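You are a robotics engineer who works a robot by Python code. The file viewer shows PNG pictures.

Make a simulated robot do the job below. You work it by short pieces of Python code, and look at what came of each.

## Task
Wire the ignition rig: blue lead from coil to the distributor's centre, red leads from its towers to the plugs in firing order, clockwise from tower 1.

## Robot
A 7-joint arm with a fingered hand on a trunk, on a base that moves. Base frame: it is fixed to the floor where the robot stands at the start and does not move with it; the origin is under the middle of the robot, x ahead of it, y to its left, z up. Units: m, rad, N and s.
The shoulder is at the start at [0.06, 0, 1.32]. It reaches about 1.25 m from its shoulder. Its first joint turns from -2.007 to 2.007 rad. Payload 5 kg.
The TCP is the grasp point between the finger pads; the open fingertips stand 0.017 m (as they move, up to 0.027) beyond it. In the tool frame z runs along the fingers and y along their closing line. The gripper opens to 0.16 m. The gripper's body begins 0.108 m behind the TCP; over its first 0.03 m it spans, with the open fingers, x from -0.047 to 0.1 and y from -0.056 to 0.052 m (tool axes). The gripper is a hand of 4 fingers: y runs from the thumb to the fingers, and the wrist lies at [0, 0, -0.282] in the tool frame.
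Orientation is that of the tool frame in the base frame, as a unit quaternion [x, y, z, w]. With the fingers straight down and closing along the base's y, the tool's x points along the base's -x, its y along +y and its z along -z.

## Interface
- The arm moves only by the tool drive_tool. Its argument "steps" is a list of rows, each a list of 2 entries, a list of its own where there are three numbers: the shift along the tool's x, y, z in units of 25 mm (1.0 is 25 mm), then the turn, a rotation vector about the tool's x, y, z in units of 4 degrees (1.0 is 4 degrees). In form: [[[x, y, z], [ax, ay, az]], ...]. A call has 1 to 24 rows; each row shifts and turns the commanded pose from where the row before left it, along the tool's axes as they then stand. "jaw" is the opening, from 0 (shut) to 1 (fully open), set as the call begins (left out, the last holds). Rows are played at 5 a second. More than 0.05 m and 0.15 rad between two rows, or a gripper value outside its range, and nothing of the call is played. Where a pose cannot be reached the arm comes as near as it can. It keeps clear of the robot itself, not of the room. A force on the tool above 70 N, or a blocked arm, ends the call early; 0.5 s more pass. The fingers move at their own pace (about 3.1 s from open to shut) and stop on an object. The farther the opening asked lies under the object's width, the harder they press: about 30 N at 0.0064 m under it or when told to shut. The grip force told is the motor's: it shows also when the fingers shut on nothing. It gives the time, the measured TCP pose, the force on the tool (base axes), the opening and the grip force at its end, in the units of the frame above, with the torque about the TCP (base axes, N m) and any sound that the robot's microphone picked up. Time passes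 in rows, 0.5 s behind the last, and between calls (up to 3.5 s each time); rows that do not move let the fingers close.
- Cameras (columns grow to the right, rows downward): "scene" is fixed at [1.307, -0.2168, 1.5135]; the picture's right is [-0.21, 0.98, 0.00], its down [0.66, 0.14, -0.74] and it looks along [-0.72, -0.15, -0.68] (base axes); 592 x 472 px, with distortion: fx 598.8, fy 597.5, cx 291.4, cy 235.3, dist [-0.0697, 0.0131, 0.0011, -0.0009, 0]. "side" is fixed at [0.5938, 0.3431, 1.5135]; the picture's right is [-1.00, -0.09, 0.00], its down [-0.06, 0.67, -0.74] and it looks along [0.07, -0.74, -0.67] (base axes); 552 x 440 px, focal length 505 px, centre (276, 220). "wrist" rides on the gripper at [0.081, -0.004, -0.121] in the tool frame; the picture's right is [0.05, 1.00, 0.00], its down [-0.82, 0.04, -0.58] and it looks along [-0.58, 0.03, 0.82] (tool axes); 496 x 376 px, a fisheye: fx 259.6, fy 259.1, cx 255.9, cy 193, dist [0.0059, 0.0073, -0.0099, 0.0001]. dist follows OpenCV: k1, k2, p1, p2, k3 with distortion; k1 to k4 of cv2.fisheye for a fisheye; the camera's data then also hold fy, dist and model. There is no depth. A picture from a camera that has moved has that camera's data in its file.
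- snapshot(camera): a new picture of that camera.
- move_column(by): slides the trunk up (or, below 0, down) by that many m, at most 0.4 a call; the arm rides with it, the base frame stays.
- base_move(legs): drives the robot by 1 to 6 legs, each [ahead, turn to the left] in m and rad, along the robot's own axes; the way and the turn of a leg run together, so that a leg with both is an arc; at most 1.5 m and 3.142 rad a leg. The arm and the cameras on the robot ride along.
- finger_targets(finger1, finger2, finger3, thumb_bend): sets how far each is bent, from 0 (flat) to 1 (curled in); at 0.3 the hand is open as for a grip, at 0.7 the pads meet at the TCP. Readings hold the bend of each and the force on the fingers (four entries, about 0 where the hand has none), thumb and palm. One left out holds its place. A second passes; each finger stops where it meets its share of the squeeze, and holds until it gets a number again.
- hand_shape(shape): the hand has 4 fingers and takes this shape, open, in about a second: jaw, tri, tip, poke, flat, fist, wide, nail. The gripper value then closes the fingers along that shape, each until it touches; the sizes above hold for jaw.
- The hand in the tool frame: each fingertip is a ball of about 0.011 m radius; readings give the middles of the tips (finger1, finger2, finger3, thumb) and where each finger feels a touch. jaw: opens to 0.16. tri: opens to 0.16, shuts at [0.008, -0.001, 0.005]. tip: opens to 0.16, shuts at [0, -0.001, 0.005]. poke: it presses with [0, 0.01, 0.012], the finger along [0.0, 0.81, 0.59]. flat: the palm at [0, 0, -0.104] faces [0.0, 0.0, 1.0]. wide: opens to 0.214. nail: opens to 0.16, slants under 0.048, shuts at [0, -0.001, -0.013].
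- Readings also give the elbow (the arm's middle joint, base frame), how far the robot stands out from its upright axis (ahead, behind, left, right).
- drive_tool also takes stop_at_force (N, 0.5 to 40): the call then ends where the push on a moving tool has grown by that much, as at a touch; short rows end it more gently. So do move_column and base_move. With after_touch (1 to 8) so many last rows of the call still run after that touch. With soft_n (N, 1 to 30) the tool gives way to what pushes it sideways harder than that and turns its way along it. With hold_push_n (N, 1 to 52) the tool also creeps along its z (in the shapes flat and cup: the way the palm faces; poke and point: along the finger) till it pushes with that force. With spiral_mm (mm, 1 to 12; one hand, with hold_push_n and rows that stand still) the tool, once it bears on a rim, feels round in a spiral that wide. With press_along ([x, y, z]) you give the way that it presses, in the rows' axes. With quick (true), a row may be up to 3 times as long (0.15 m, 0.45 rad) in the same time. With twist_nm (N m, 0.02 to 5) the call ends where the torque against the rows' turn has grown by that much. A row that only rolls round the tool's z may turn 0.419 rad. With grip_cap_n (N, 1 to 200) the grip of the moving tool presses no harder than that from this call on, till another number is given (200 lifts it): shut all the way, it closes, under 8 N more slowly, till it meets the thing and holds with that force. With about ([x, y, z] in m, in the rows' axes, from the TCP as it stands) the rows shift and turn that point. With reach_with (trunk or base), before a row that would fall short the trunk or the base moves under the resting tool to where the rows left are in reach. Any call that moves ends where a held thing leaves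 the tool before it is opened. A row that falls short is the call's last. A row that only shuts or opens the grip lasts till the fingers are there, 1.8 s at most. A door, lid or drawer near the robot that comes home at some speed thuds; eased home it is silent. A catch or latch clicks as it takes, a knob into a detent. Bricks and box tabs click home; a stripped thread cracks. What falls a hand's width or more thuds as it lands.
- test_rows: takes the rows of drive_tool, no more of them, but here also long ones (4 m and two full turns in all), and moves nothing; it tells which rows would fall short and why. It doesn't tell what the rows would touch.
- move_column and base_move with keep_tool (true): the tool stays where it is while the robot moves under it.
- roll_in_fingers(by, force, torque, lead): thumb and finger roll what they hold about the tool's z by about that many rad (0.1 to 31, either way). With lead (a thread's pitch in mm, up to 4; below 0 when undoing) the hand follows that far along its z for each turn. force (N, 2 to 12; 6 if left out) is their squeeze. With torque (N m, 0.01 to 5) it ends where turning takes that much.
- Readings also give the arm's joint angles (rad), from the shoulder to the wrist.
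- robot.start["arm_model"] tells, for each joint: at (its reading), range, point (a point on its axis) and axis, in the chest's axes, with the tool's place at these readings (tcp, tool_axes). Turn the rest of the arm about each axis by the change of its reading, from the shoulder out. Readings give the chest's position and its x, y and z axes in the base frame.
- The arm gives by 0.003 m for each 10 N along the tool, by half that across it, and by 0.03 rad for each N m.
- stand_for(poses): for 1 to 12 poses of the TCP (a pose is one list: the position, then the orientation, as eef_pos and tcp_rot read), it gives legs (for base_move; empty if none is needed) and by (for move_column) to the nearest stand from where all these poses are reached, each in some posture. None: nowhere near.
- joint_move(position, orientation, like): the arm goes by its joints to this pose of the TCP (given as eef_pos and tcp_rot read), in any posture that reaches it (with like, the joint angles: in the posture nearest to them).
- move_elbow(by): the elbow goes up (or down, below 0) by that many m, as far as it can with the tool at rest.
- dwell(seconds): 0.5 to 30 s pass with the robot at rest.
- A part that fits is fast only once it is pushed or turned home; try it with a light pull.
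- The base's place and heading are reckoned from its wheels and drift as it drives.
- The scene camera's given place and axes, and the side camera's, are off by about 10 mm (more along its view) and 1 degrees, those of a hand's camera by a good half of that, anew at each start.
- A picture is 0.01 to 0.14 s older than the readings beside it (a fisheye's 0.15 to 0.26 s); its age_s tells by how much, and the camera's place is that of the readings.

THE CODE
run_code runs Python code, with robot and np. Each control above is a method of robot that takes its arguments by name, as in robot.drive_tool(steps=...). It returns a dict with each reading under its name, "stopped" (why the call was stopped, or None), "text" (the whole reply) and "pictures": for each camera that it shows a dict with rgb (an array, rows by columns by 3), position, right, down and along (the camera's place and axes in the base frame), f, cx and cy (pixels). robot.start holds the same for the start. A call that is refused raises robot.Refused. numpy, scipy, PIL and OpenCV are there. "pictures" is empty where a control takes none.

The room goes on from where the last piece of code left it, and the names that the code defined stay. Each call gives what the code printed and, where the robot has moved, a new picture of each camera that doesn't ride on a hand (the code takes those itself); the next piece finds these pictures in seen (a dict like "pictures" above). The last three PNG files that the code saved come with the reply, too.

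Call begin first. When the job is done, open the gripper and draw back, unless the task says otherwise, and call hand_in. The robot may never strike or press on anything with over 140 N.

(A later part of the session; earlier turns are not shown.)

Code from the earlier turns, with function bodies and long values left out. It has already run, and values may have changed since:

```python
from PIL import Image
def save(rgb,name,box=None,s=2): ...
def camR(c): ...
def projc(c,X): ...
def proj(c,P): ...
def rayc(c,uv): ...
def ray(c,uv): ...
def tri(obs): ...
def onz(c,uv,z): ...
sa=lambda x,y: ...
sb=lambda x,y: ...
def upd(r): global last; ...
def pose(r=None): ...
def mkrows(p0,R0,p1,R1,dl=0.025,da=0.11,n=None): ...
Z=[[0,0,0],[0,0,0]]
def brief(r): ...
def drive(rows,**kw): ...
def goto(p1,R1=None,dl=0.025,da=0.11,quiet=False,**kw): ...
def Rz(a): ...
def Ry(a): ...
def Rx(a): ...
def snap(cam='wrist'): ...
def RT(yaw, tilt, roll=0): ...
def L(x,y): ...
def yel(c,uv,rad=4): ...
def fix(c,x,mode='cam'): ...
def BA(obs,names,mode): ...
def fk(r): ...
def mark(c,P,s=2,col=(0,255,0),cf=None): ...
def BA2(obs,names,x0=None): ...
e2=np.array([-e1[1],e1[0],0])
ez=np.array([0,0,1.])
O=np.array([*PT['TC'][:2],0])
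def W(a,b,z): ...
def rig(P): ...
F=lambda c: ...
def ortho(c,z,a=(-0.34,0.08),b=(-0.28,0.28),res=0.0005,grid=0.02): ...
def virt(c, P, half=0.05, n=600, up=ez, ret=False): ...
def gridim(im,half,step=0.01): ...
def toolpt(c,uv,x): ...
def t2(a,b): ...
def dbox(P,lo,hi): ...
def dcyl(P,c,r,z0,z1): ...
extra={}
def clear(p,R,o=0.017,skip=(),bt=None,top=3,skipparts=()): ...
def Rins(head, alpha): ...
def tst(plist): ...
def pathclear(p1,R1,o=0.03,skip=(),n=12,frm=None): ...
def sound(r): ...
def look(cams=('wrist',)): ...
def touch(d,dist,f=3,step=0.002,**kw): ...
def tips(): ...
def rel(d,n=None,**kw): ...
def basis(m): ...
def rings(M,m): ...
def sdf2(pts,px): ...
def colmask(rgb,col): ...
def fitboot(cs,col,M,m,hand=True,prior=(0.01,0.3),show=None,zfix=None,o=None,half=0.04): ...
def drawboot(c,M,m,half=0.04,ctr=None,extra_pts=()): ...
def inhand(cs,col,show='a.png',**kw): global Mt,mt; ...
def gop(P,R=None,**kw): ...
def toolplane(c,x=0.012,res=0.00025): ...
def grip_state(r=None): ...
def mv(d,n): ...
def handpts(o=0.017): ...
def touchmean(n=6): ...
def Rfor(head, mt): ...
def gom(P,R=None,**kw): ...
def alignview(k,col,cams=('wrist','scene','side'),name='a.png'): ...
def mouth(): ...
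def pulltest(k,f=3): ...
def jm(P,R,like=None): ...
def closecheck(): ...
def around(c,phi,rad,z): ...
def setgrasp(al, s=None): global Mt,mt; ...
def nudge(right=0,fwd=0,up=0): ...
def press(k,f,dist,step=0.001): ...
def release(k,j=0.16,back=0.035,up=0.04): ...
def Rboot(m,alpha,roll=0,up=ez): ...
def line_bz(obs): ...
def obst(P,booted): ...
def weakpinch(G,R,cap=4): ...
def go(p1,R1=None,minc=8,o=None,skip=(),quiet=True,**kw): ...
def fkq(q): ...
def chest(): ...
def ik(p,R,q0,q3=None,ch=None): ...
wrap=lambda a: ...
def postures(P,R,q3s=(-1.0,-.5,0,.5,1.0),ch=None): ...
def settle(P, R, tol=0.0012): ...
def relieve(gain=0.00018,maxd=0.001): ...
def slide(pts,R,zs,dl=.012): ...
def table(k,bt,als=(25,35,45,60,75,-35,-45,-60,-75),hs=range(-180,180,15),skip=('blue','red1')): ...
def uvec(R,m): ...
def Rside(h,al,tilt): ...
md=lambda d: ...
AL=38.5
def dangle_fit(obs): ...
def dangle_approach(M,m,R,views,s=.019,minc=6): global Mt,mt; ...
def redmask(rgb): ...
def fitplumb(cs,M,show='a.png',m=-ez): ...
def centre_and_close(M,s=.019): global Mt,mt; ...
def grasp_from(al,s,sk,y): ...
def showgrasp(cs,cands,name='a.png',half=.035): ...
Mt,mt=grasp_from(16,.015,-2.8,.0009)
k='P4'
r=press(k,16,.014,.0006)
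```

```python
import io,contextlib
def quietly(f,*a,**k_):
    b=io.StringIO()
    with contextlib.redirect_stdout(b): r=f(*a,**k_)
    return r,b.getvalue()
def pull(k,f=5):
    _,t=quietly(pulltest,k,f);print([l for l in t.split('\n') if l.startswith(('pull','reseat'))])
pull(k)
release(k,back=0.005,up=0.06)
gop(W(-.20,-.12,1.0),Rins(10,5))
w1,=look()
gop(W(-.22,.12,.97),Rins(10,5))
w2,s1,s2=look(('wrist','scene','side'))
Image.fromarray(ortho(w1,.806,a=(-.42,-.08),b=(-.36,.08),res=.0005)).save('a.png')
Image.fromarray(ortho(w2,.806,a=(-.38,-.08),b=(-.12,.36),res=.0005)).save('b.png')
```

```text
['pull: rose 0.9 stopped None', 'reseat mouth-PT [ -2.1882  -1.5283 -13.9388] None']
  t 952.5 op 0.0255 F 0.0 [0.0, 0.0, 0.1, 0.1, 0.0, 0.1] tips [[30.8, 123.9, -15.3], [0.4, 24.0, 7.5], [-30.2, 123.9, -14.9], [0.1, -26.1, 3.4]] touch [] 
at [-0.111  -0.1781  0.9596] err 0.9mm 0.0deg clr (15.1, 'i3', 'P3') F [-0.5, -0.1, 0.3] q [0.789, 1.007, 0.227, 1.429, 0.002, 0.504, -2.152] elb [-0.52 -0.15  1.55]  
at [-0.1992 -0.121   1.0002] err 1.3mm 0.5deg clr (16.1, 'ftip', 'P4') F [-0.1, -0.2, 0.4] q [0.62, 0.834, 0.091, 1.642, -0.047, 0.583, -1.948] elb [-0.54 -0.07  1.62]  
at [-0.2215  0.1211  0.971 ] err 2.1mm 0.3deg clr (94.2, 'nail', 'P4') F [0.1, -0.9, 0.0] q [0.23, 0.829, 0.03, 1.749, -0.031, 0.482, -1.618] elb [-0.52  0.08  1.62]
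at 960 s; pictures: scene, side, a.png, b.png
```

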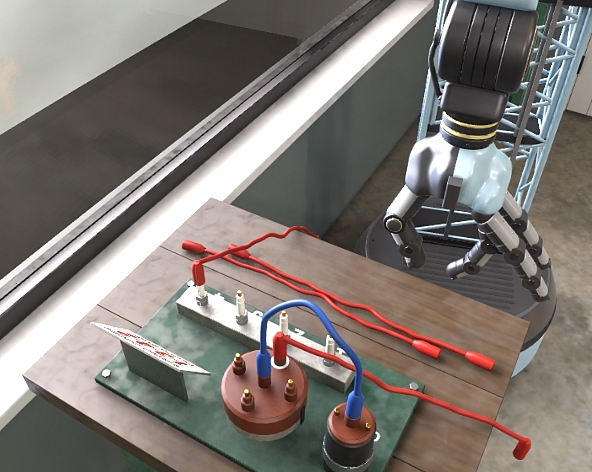

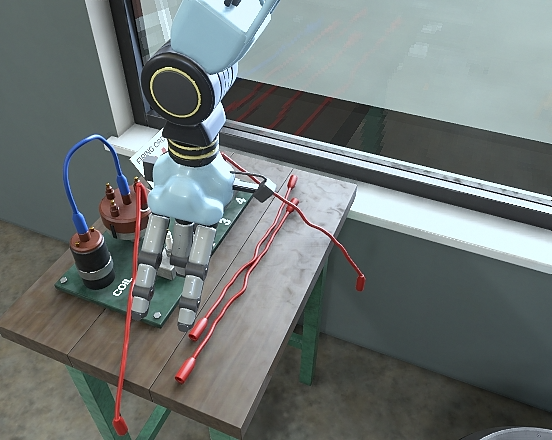

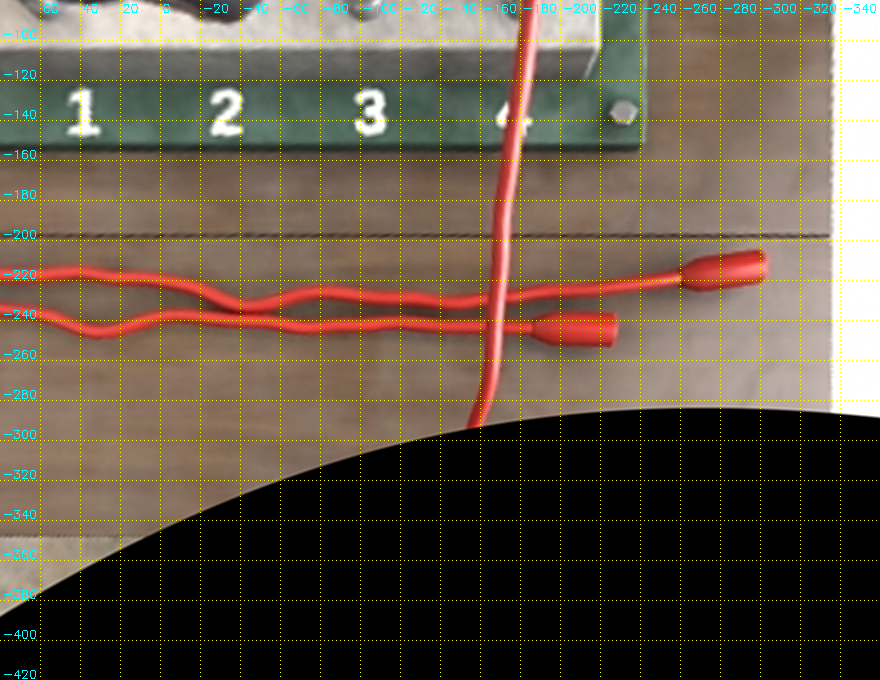

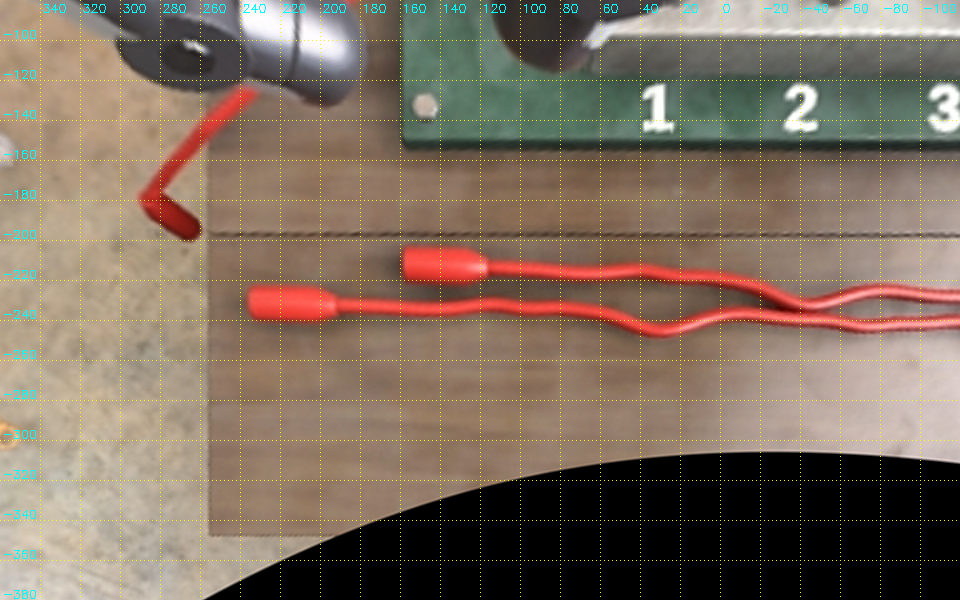

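```python
extra['red4']=(np.array([[-.105,-.174,.925],[-.15,-.168,.895],[-.2,-.162,.868],[-.25,-.158,.845],[-.3,-.145,.822],[-.35,-.12,.805],[-.39,-.10,.785],[-.43,-.08,.76],[-.43,-.08,.73]]),0.006)
def dens(pts,n=5): return np.vstack([np.linspace(a_,b_,n,endpoint=False) for a_,b_ in zip(pts[:-1],pts[1:])]+[pts[-1:]])
extra['red4']=(dens(extra['red4'][0]),.006)
R=Rins(90,0)
gop(W(-.234,.217,.87),R)
wb,=look()
M,m=fitboot([w2,wb],'red',W(-.233,.235,.8085),e2,show='a.png',zfix=.8085,o=.03);print(rig(M),rig(O+m))
G=M-.017*m
weakpinch(G,R)
rel(.001*ez,n=1);grip_state()
slide([(-.25,.232),(-.275,.25)],R,.8146)
w,=look();save(w['rgb'],'b.png')
```

```text
at [-0.2336  0.2161  0.8672] err 3.0mm 0.3deg clr (56.5, 'nail', 'table') F [0.1, -0.3, 0.3] q [0.276, 1.052, 0.291, 1.613, -0.506, 0.555, -2.517] elb [-0.47  0.07  1.53]  
[-0.2346  0.2276  0.8158] [ 0.0284  0.999  -0.0353]
at [-0.2348  0.2116  0.8262] err 1.1mm 0.3deg clr (12.5, 'nail', 'table') F [-0.5, 0.0, 0.1] q [0.269, 1.117, 0.272, 1.588, -0.525, 0.511, -2.505] elb [-0.46  0.07  1.5 ]  
touch: moved 12.1 pin [-0.2356  0.2111  0.8141] F [0.5, -0.5, 1.1] ff [0.0, 0.5, 0.0, 0.0, 0.2, 0.0] op 0.0255 | stopped in row 11: the force on the tool changed by as much as was asked; the commanded pose now lies on the row's line, as far along as the tool got {'touch': [None, [-0.004, 0.0227, 0.0189], None, None], 'stopped in row 11': "the force on the tool changed by as much as was asked; the commanded pose now lies on the row's line, as far along as the tool got"}
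  t 969.5 op 0.0102 F 4.1 [0.0, 4.0, 0.0, 0.0, 5.3, 0.0] tips [[30.0, 106.1, -1.8], [0.3, 15.9, 6.7], [-29.7, 105.9, -0.9], [0.1, -19.3, 3.2]] touch [None, [0.6, 6.3, 7.0], None, [-1.5, -11.1, 11.2]] 
rel [0. 0. 1.] pin [-0.2361  0.2107  0.8148] F [0.1, 0.4, 1.0] ff [0.0, 3.8, 0.1, 0.0, 4.5, 0.0] op 0.0101 3.5 |  {'touch': [None, [0.0006, 0.0066, 0.0068], None, [-0.0011, -0.0111, 0.0099]]}
  t 969.9 op 0.0101 F 3.5 [0.0, 3.8, 0.1, 0.0, 4.5, 0.0] tips [[30.1, 104.7, -0.1], [0.7, 14.3, 6.8], [-29.7, 105.9, -0.9], [-0.7, -19.1, 5.2]] touch [None, [0.6, 6.6, 6.8], None, [-1.1, -11.1, 9.9]] 
at [-0.2488  0.2317  0.8148] err 1.3mm 0.2deg clr (1.1, 'nail', 'table') F [0.3, 0.3, 0.8] q [0.236, 1.129, 0.267, 1.604, -0.529, 0.483, -2.466] elb [-0.46  0.09  1.49]  
   op 0.0102 [0.0, 3.9, 0.0, 0.0, 4.4, 0.0]
at [-0.275   0.2503  0.8143] err 0.4mm 0.2deg clr (1.1, 'nail', 'table') F [-0.6, 0.3, 0.7] q [0.194, 1.107, 0.25, 1.662, -0.534, 0.442, -2.414] elb [-0.46  0.11  1.5 ]  
   op 0.0101 [0.1, 4.2, 0.0, 0.0, 3.7, 0.1]
at 972 s; pictures: scene, side, a.png, b.png
```

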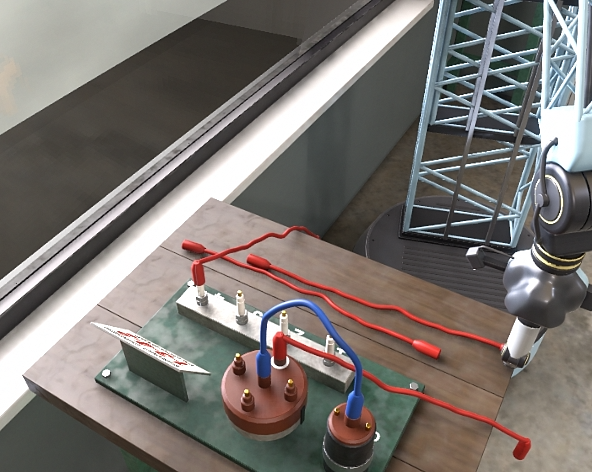

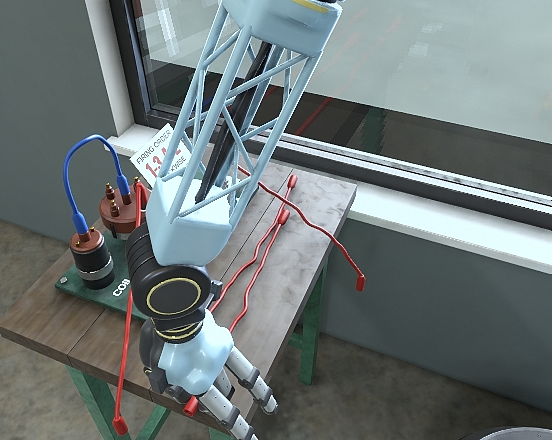

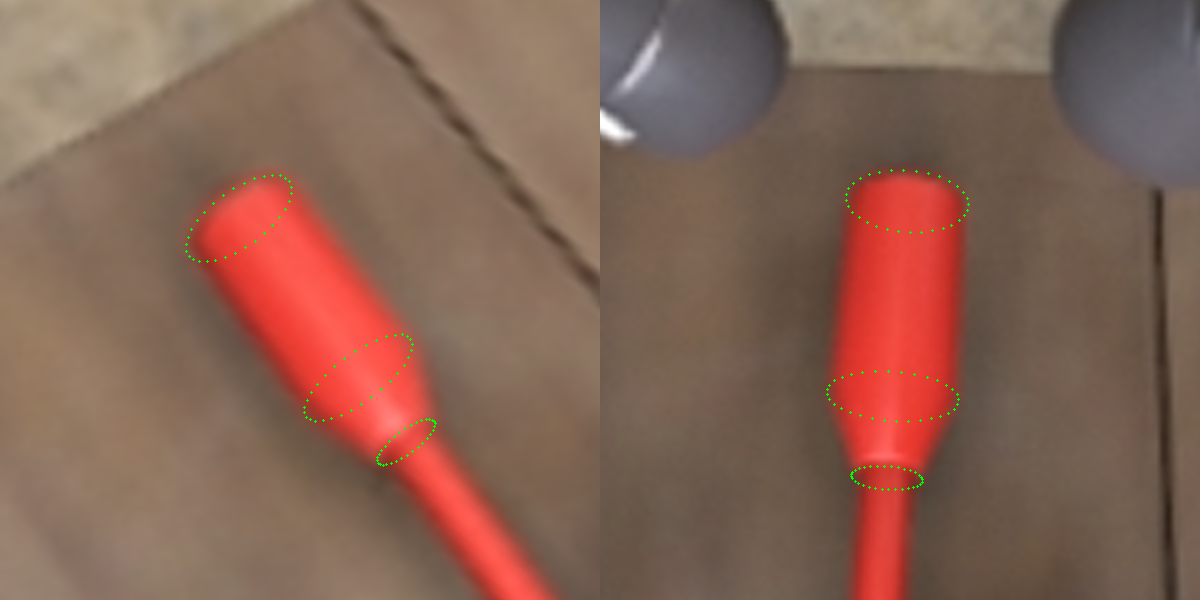

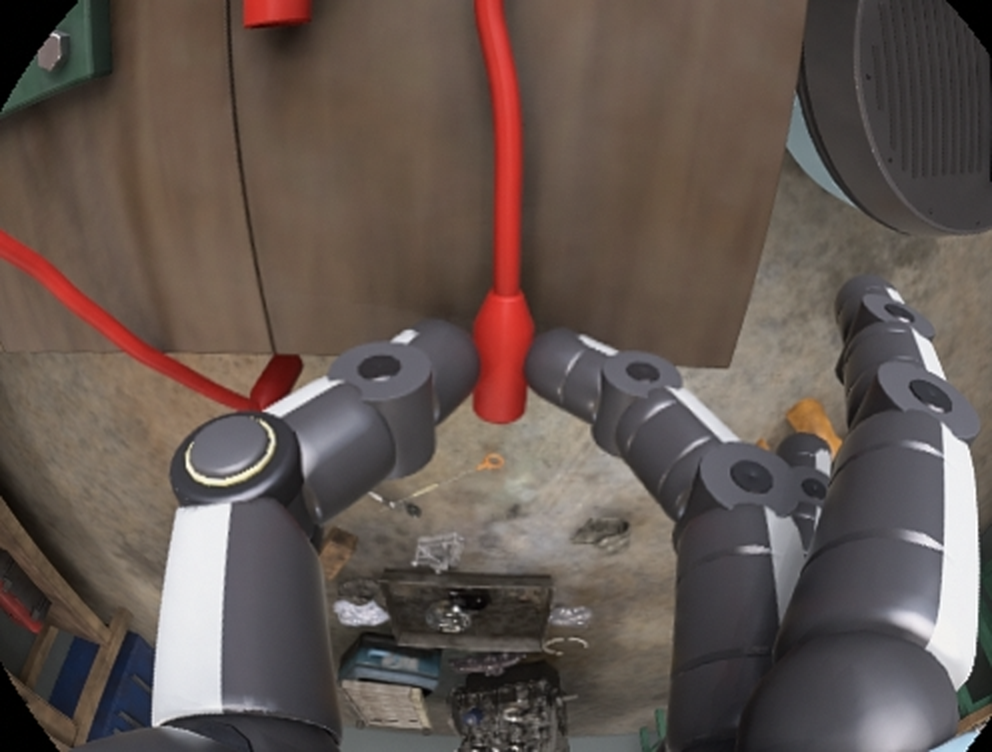

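```python
def overhang_and_view(R):
    gop(W(-.303,.338,.800),R,dl=.006)
    drive([Z]*3,jaw=0.2);drive([Z]*3);upd(robot.dwell(seconds=1.0))
    wt,=look()
    gop(W(-.303,.338,.86),R,dl=.015)
    m=np.cos(.3)*e2-np.sin(.3)*ez;G=W(-.305,.334,.788)
    R2=Rboot(m,40,-50);u=uvec(R2,m)
    gop(G+.085*u+.03*ez,R2);w1,=look()
    gop(G+.045*u,R2,dl=.015);wb,=look()
    M,m=fitboot([wt,w1,wb],'red',G+.019*m,m,show='a.png',o=.032);print(rig(M),rig(O+m),np.degrees(np.arcsin(m[2])))
    return wt,wb,M,m
ok=slide([(-.297,.285),(-.303,.335)],R,.8146)
if ok: wt,wb,M,m=overhang_and_view(R)
```

```text
at [-0.2968  0.286   0.8139] err 1.2mm 0.7deg clr (0.7, 'nail', 'table') F [-0.2, 0.3, -0.7] q [0.119, 1.096, 0.229, 1.693, -0.539, 0.408, -2.346] elb [-0.47  0.14  1.51]  
   op 0.0096 [0.0, 4.0, 0.0, 0.0, 3.6, 0.1]
at [-0.3042  0.3334  0.8148] err 1.9mm 0.4deg clr (17.7, 'ttip', 'table') F [0.0, 0.0, -0.7] q [0.052, 1.108, 0.239, 1.649, -0.522, 0.45, -2.29] elb [-0.47  0.17  1.5 ]  
   op 0.0119 [0.0, 4.5, 0.0, 0.0, 4.1, 0.0]
at [-0.3021  0.3384  0.799 ] err 1.4mm 0.4deg clr (55.9, 'i1', 'table') F [0.9, 0.0, -0.3] q [0.054, 1.14, 0.244, 1.625, -0.525, 0.447, -2.293] elb [-0.47  0.18  1.49]  
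at [-0.305   0.3376  0.8603] err 2.0mm 0.4deg clr (55.5, 'i1', 'table') F [-0.4, -0.6, 0.0] q [0.052, 1.033, 0.248, 1.684, -0.478, 0.487, -2.32] elb [-0.49  0.17  1.54]  
at [-0.368   0.35    0.8704] err 2.1mm 0.4deg clr (53.1, 't', 'table') F [-0.2, 0.2, 0.4] q [1.07, 1.765, 1.028, 2.204, 0.195, -0.698, -1.559] elb [-0.54 -0.26  1.2 ]  
at [-0.3395  0.3432  0.8159] err 0.6mm 0.4deg clr (46.8, 't', 'table') F [-0.6, 0.0, 0.4] q [1.061, 1.819, 0.988, 2.079, 0.143, -0.613, -1.574] elb [-0.55 -0.25  1.18]  
  !! elbow [-0.5491 -0.2537  1.1786]
[-0.3103  0.3537  0.7784] [-0.093   0.9402 -0.3276] -19.122460515360427
at 990 s; pictures: scene, side, a.png
```

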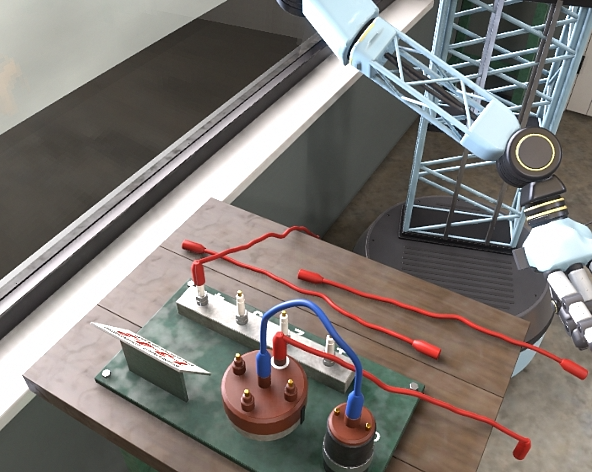

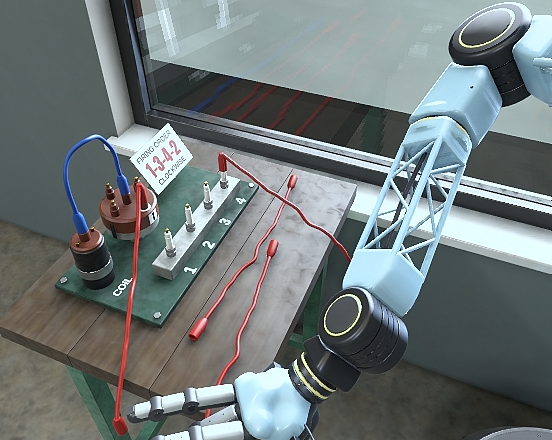

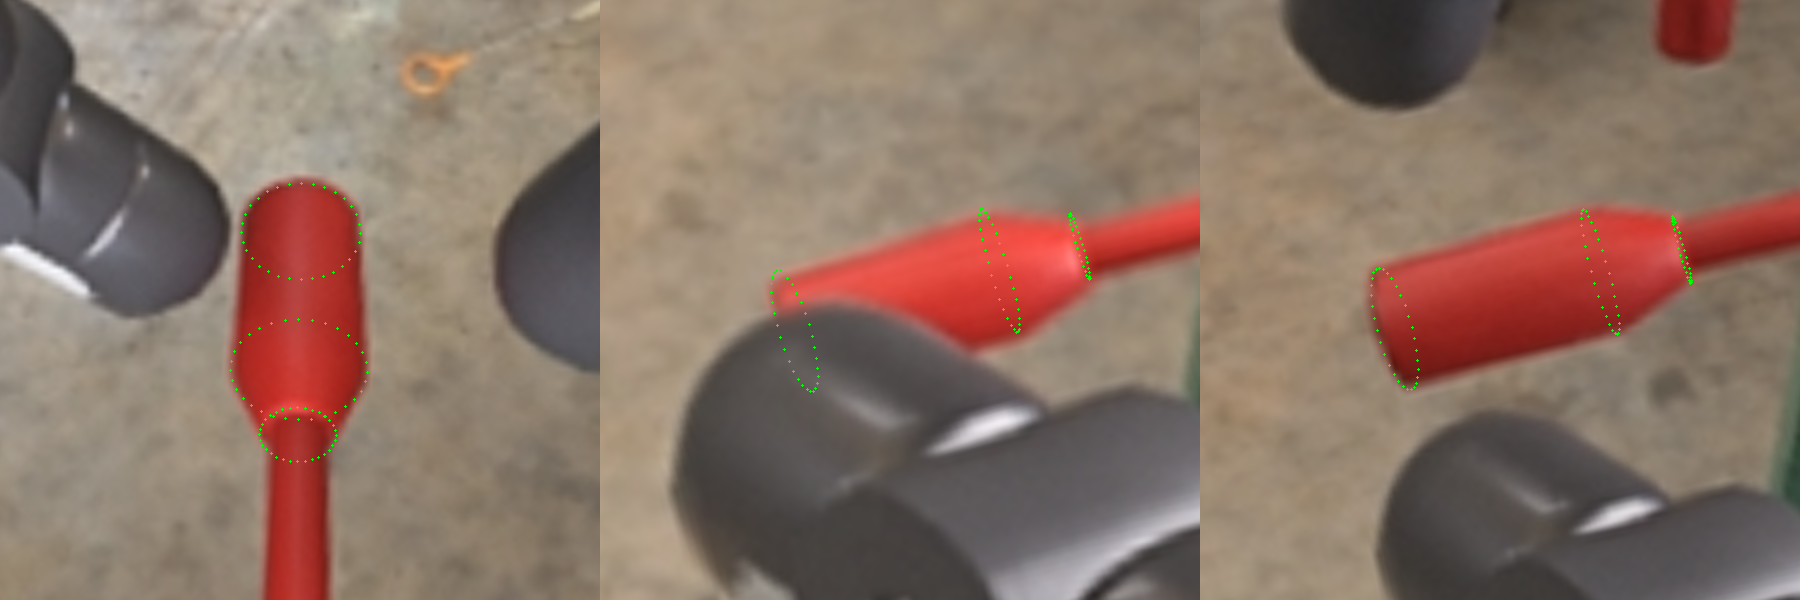

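```python
r=upd(robot.move_elbow(by=0.25));print(rig(np.array(r['elbow'])),r['joint angles'],r['stopped'])
def rigid_grasp(M,m,views,roll=-50,s=.018):
    global Mt,mt
    G=M-s*m;R=Rboot(m,40,roll);u=uvec(R,m)
    gop(G+.015*u,R,dl=.01);gop(G,R,dl=.006,stop_at_force=5,minc=5)
    wc=settle(G,R)
    M2,m2=fitboot(views+[wc],'red',M,m,show='a.png',o=.032)
    p,Rr=pose();print('boot grip pt in tool',(Rr.T@(M2-s*m2-p)*1000).round(1))
    Mt=Rr.T@(M2-p);mt=Rr.T@m2
    return closecheck()
off=rigid_grasp(M,m,[wt,wb])
wd,=look();save(wd['rgb'],'b.png')
```

```text
[-0.4332 -0.0008  1.423 ] [0.438, 1.288, 0.384, 2.075, -0.508, -0.812, -0.18] None
at [-0.3196  0.3393  0.794 ] err 1.1mm 0.3deg clr (22.9, 't', 'table') F [0.8, 0.2, 0.4] q [0.452, 1.312, 0.375, 1.984, -0.628, -0.7, -0.157] elb [-0.43 -0.01  1.41]  
at [-0.3091  0.3366  0.7845] err 0.6mm 0.3deg clr (11.6, 't', 'table') F [0.0, -1.2, -0.6] q [0.459, 1.332, 0.375, 1.948, -0.653, -0.681, -0.143] elb [-0.43 -0.01  1.4 ]  
  settle err [-0.1  0.3 -0.1]
boot grip pt in tool [0.  0.5 5. ]
  t 998.4 op 0.0121 F 6.0 [0.1, 5.3, 0.0, 0.0, 5.3, 0.1] tips [[30.2, 98.9, 2.9], [-0.1, 14.8, 6.4], [-29.6, 99.9, 3.0], [0.2, -20.3, 3.9]] touch [None, [0.3, 6.4, 5.9], None, [0.2, -9.9, 5.0]] 
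touch mean [[0.1, 6.8, 6.0], [-0.2, -9.9, 5.2]] sd 0.35 op 0.0121 ff [0.1, 5.3, 0.0, 0.0, 5.3, 0.1]
boot offset outward (mm) ~ 1.0
at 1002 s; pictures: scene, side, a.png, b.png
```

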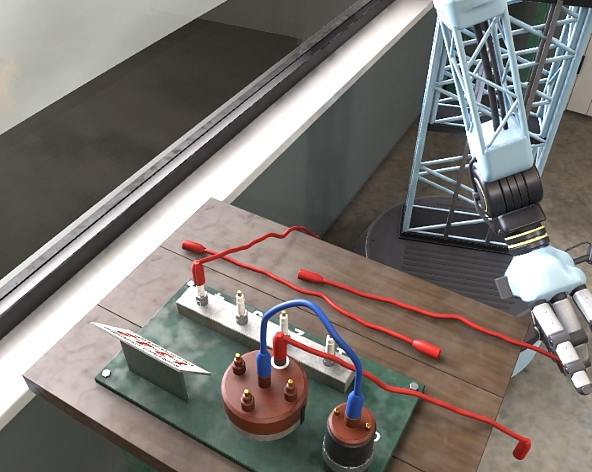

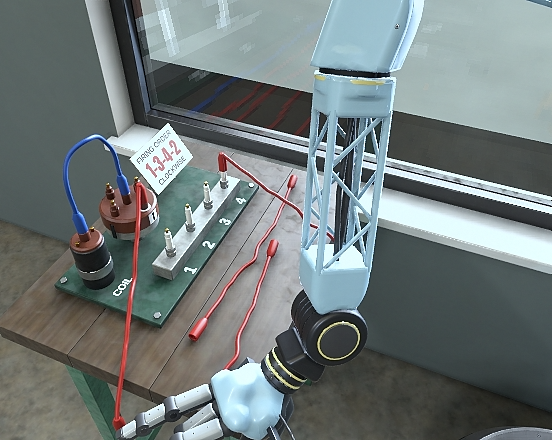

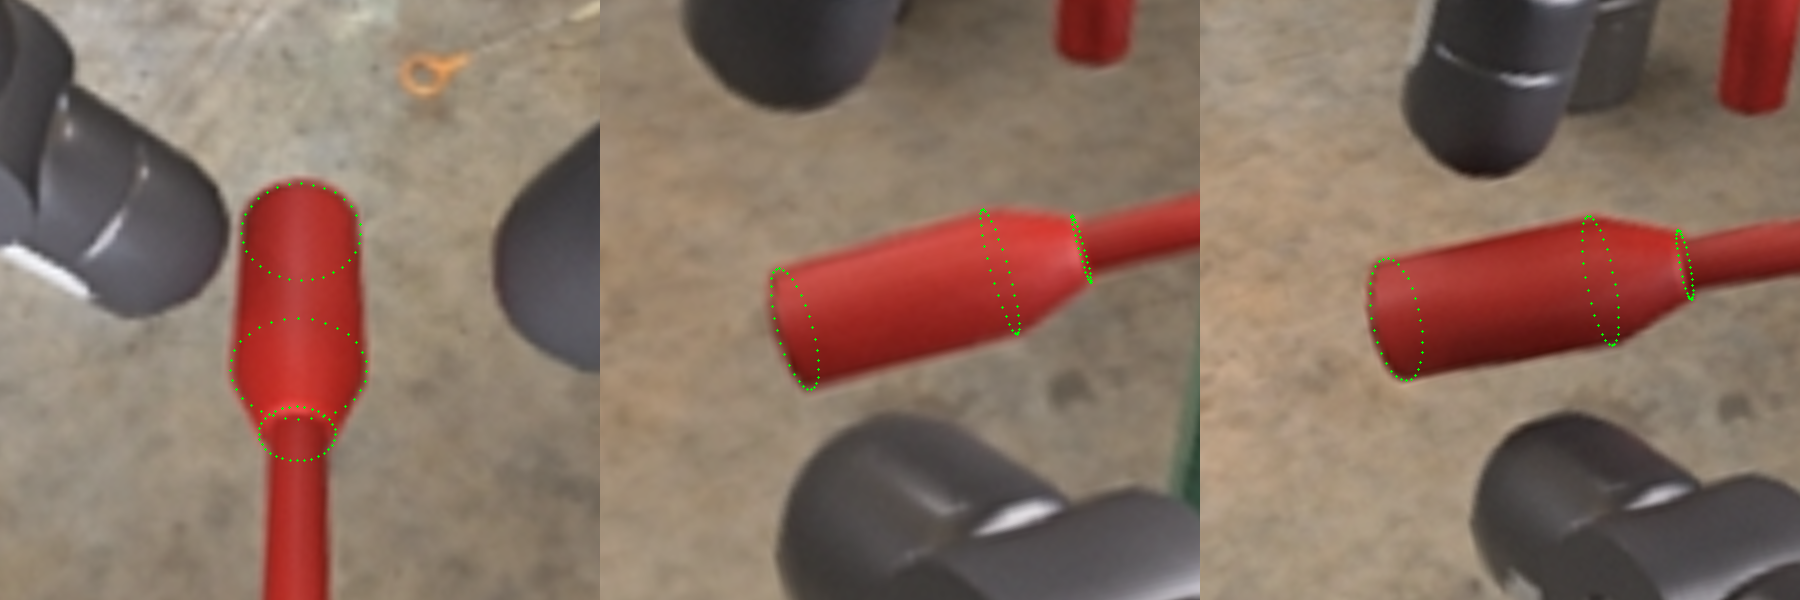

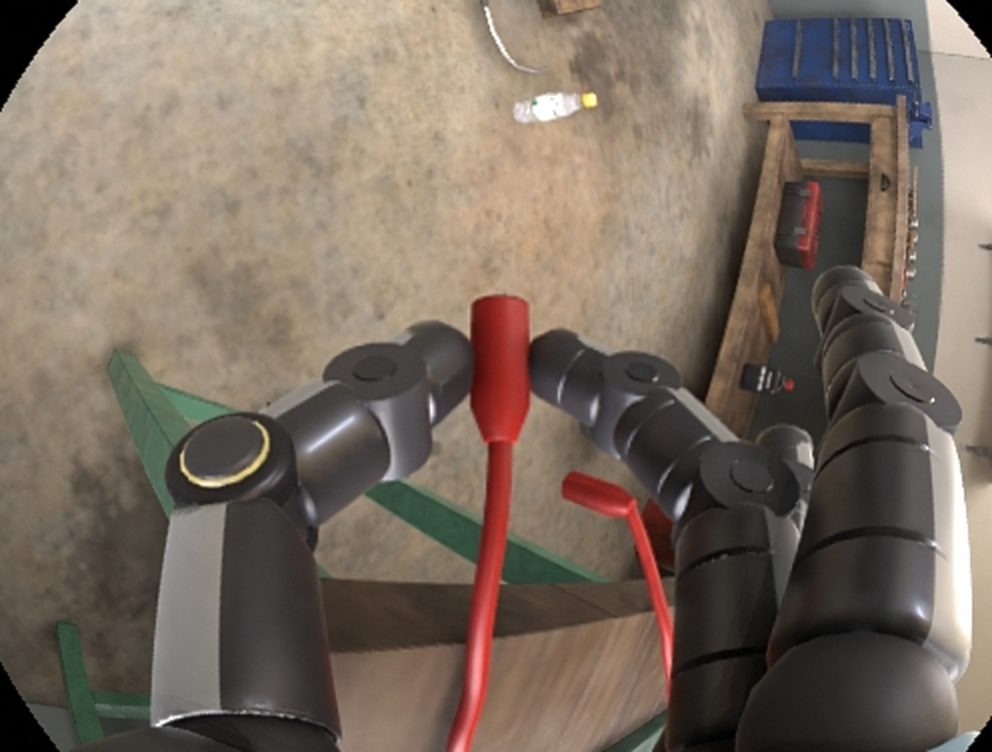

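```python
def arch_up():
    ims=[]
    drive([Z]*3,jaw=0,grip_cap_n=30);drive([Z]*2);grip_state()
    def sh(): ims.append(np.array(Image.fromarray(snap('scene')['rgb']).crop((260,200,592,380)).resize((996,540))))
    gop(W(-.305,.368,.776),Rboot(md(33),AL,-70),dl=.01,da=.07,minc=6);sh()
    gop(W(-.305,.392,.79),Rside(0,AL,44),dl=.01,da=.07,minc=6);sh()
    gop(W(-.305,.38,.85),Rside(0,AL,42),dl=.012);sh()
    gop(W(-.30,.33,.94),Rside(0,AL,42),dl=.015);sh()
    grip_state()
    Image.fromarray(np.vstack([np.hstack(ims[:2]),np.hstack(ims[2:])])).save('a.png')
arch_up()
```

```text
t 1003.4 op 0.0111 F 30.1 [0.0, 26.6, 0.0, 0.0, 26.8, 0.1] tips [[30.1, 95.2, 4.1], [-0.3, 14.7, 5.4], [-29.4, 94.2, 4.8], [0.5, -19.2, 2.8]] touch [None, [-0.2, 6.6, 4.8], None, [0.1, -9.2, 4.9]] 
at [-0.304   0.3682  0.7771] err 1.5mm 0.5deg clr (11.0, 't', 'table') F [0.8, 0.0, 0.6] q [0.204, 1.33, 0.239, 1.96, -0.367, -0.937, -0.478] elb [-0.43  0.11  1.4 ]  
at [-0.3062  0.3912  0.7887] err 2.0mm 0.2deg clr (16.6, 'palm', 'table') F [-0.2, -0.2, 0.4] q [0.028, 1.311, 0.12, 1.969, -0.297, -1.063, -0.752] elb [-0.45  0.19  1.41]  
at [-0.3038  0.3801  0.8502] err 1.2mm 0.4deg clr (34.3, 't', 'table') F [-0.3, -0.4, -0.3] q [0.033, 1.168, 0.12, 2.072, -0.274, -0.998, -0.764] elb [-0.47  0.18  1.48]  
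at [-0.3023  0.3305  0.9411] err 2.6mm 0.3deg clr (48.8, 't', 'table') F [-0.1, -0.2, 0.1] q [0.112, 0.974, 0.098, 2.211, -0.375, -0.958, -0.714] elb [-0.49  0.14  1.57]  
  t 1010.9 op 0.0111 F 30.2 [0.1, 27.3, 0.0, 0.1, 27.6, 0.0] tips [[29.5, 94.1, 4.5], [-0.3, 14.7, 5.4], [-29.4, 94.2, 4.8], [0.5, -19.2, 2.8]] touch [None, [-1.0, 6.5, 6.1], None, [0.1, -8.2, 3.4]]
at 1011 s; pictures: scene, side, a.png
```

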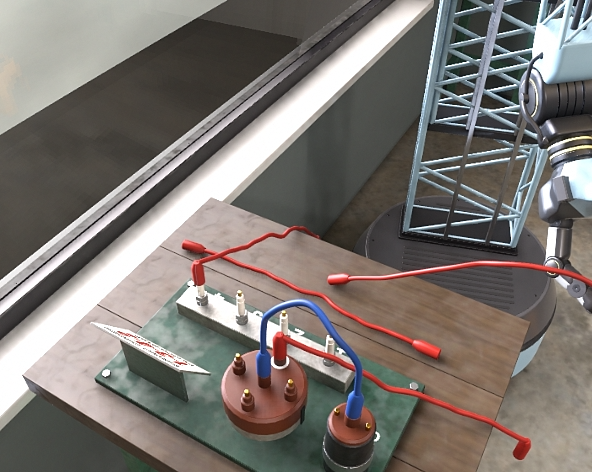

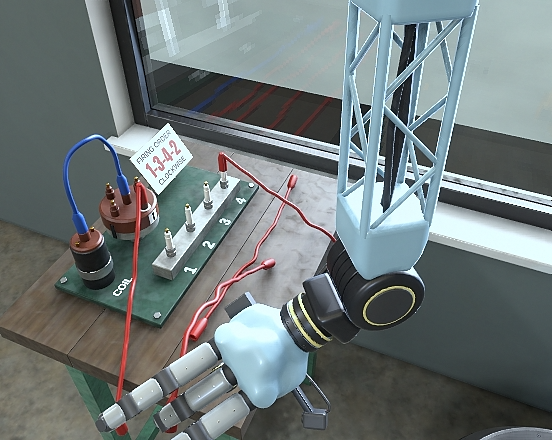

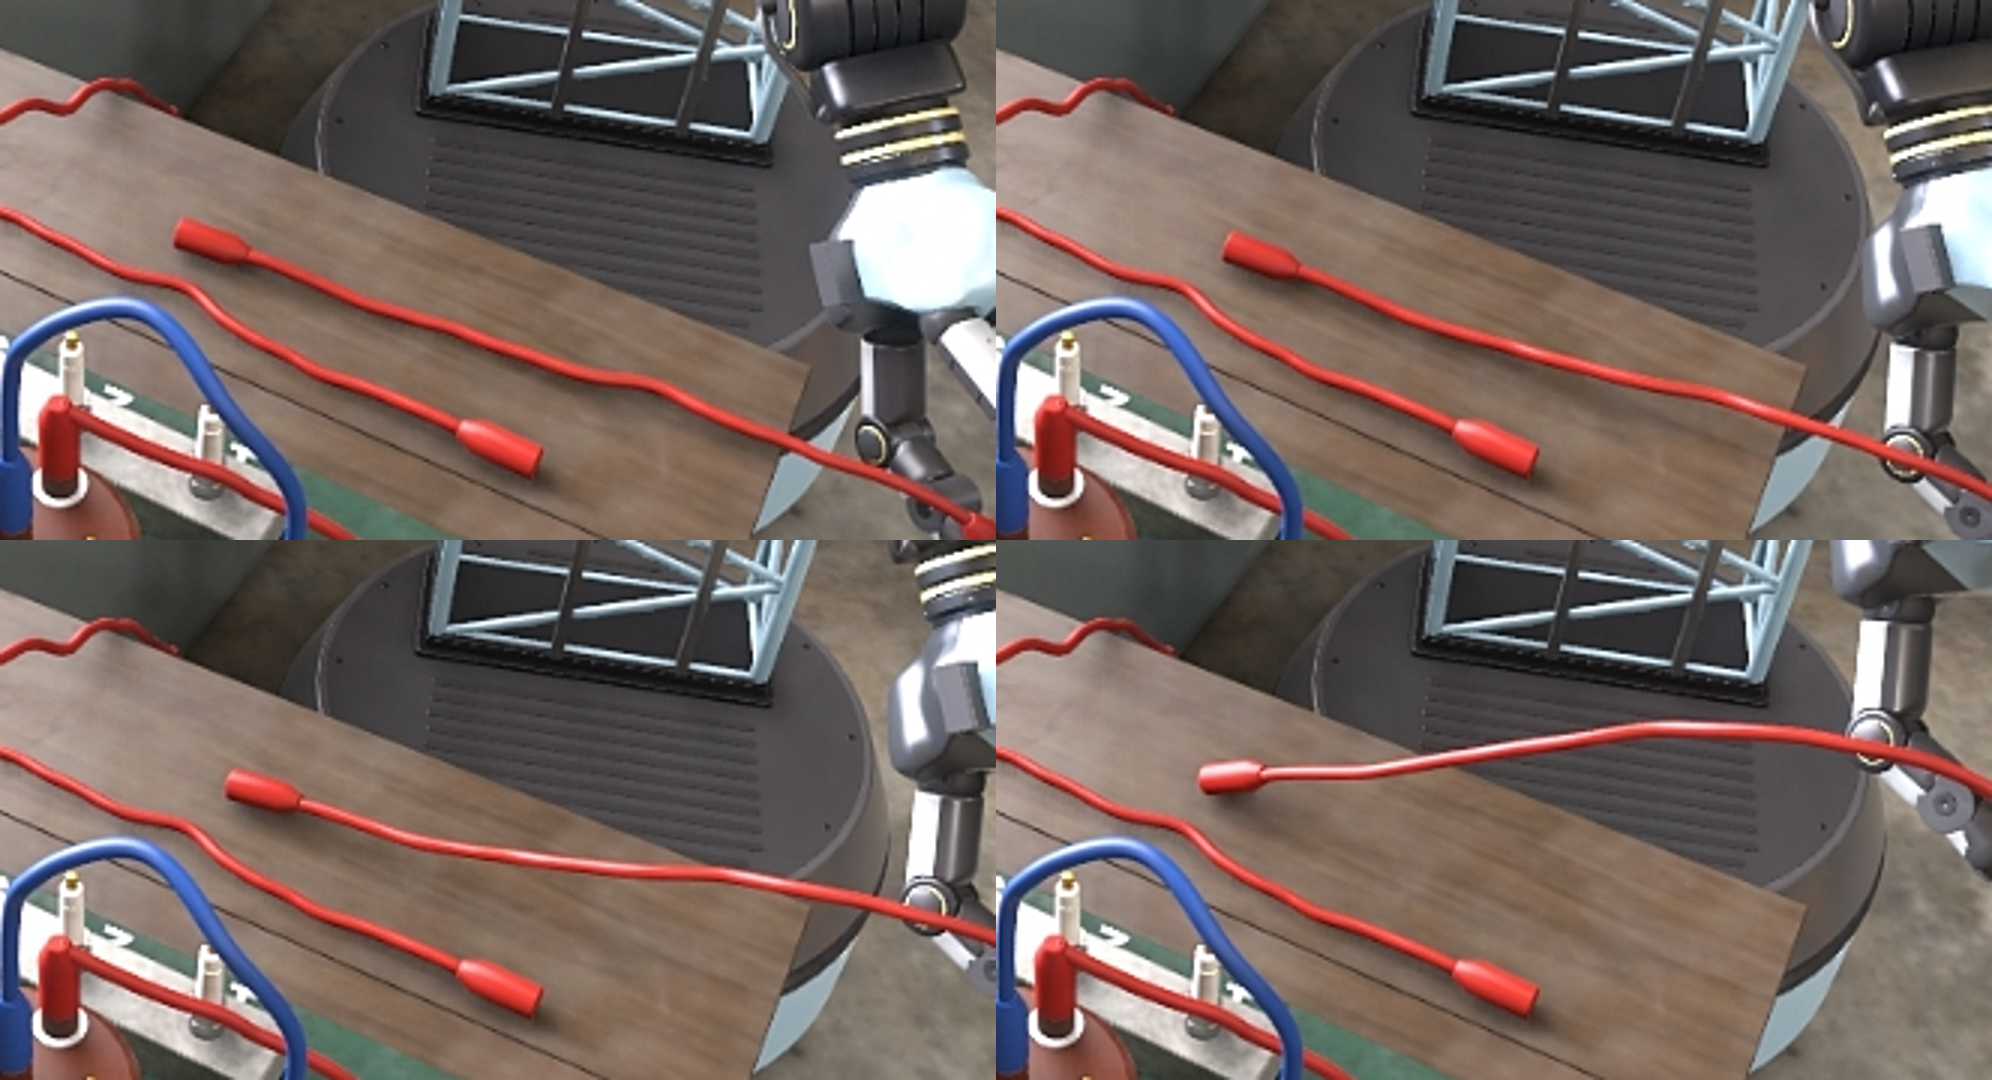

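```python
ims=[]
def sh(): ims.append(np.array(Image.fromarray(snap('scene')['rgb']).crop((260,160,592,380)).resize((996,660))))
upd(robot.dwell(seconds=1.5));sh()
gop(W(-.305,.30,.97),Rside(0,AL,42),dl=.012);sh()
gop(W(-.305,.27,1.01),Rside(0,AL,42),dl=.012);sh()
upd(robot.dwell(seconds=1.0));sh()
Image.fromarray(np.vstack([np.hstack(ims[:2]),np.hstack(ims[2:])])).save('a.png')
w=snap('wrist');save(w['rgb'],'b.png')
```

```text
at [-0.3052  0.2987  0.9688] err 1.8mm 0.4deg clr (117.9, 't', 'table') F [-0.1, -0.2, -0.1] q [0.155, 0.906, 0.08, 2.267, -0.431, -0.953, -0.7] elb [-0.51  0.11  1.6 ]  
at [-0.3047  0.2715  1.0101] err 1.5mm 0.2deg clr (144.6, 't', 'table') F [0.0, 0.9, 0.6] q [0.229, 0.803, 0.094, 2.314, -0.517, -0.89, -0.661] elb [-0.53  0.08  1.64]
at 1022 s; pictures: scene, side, a.png, b.png
```

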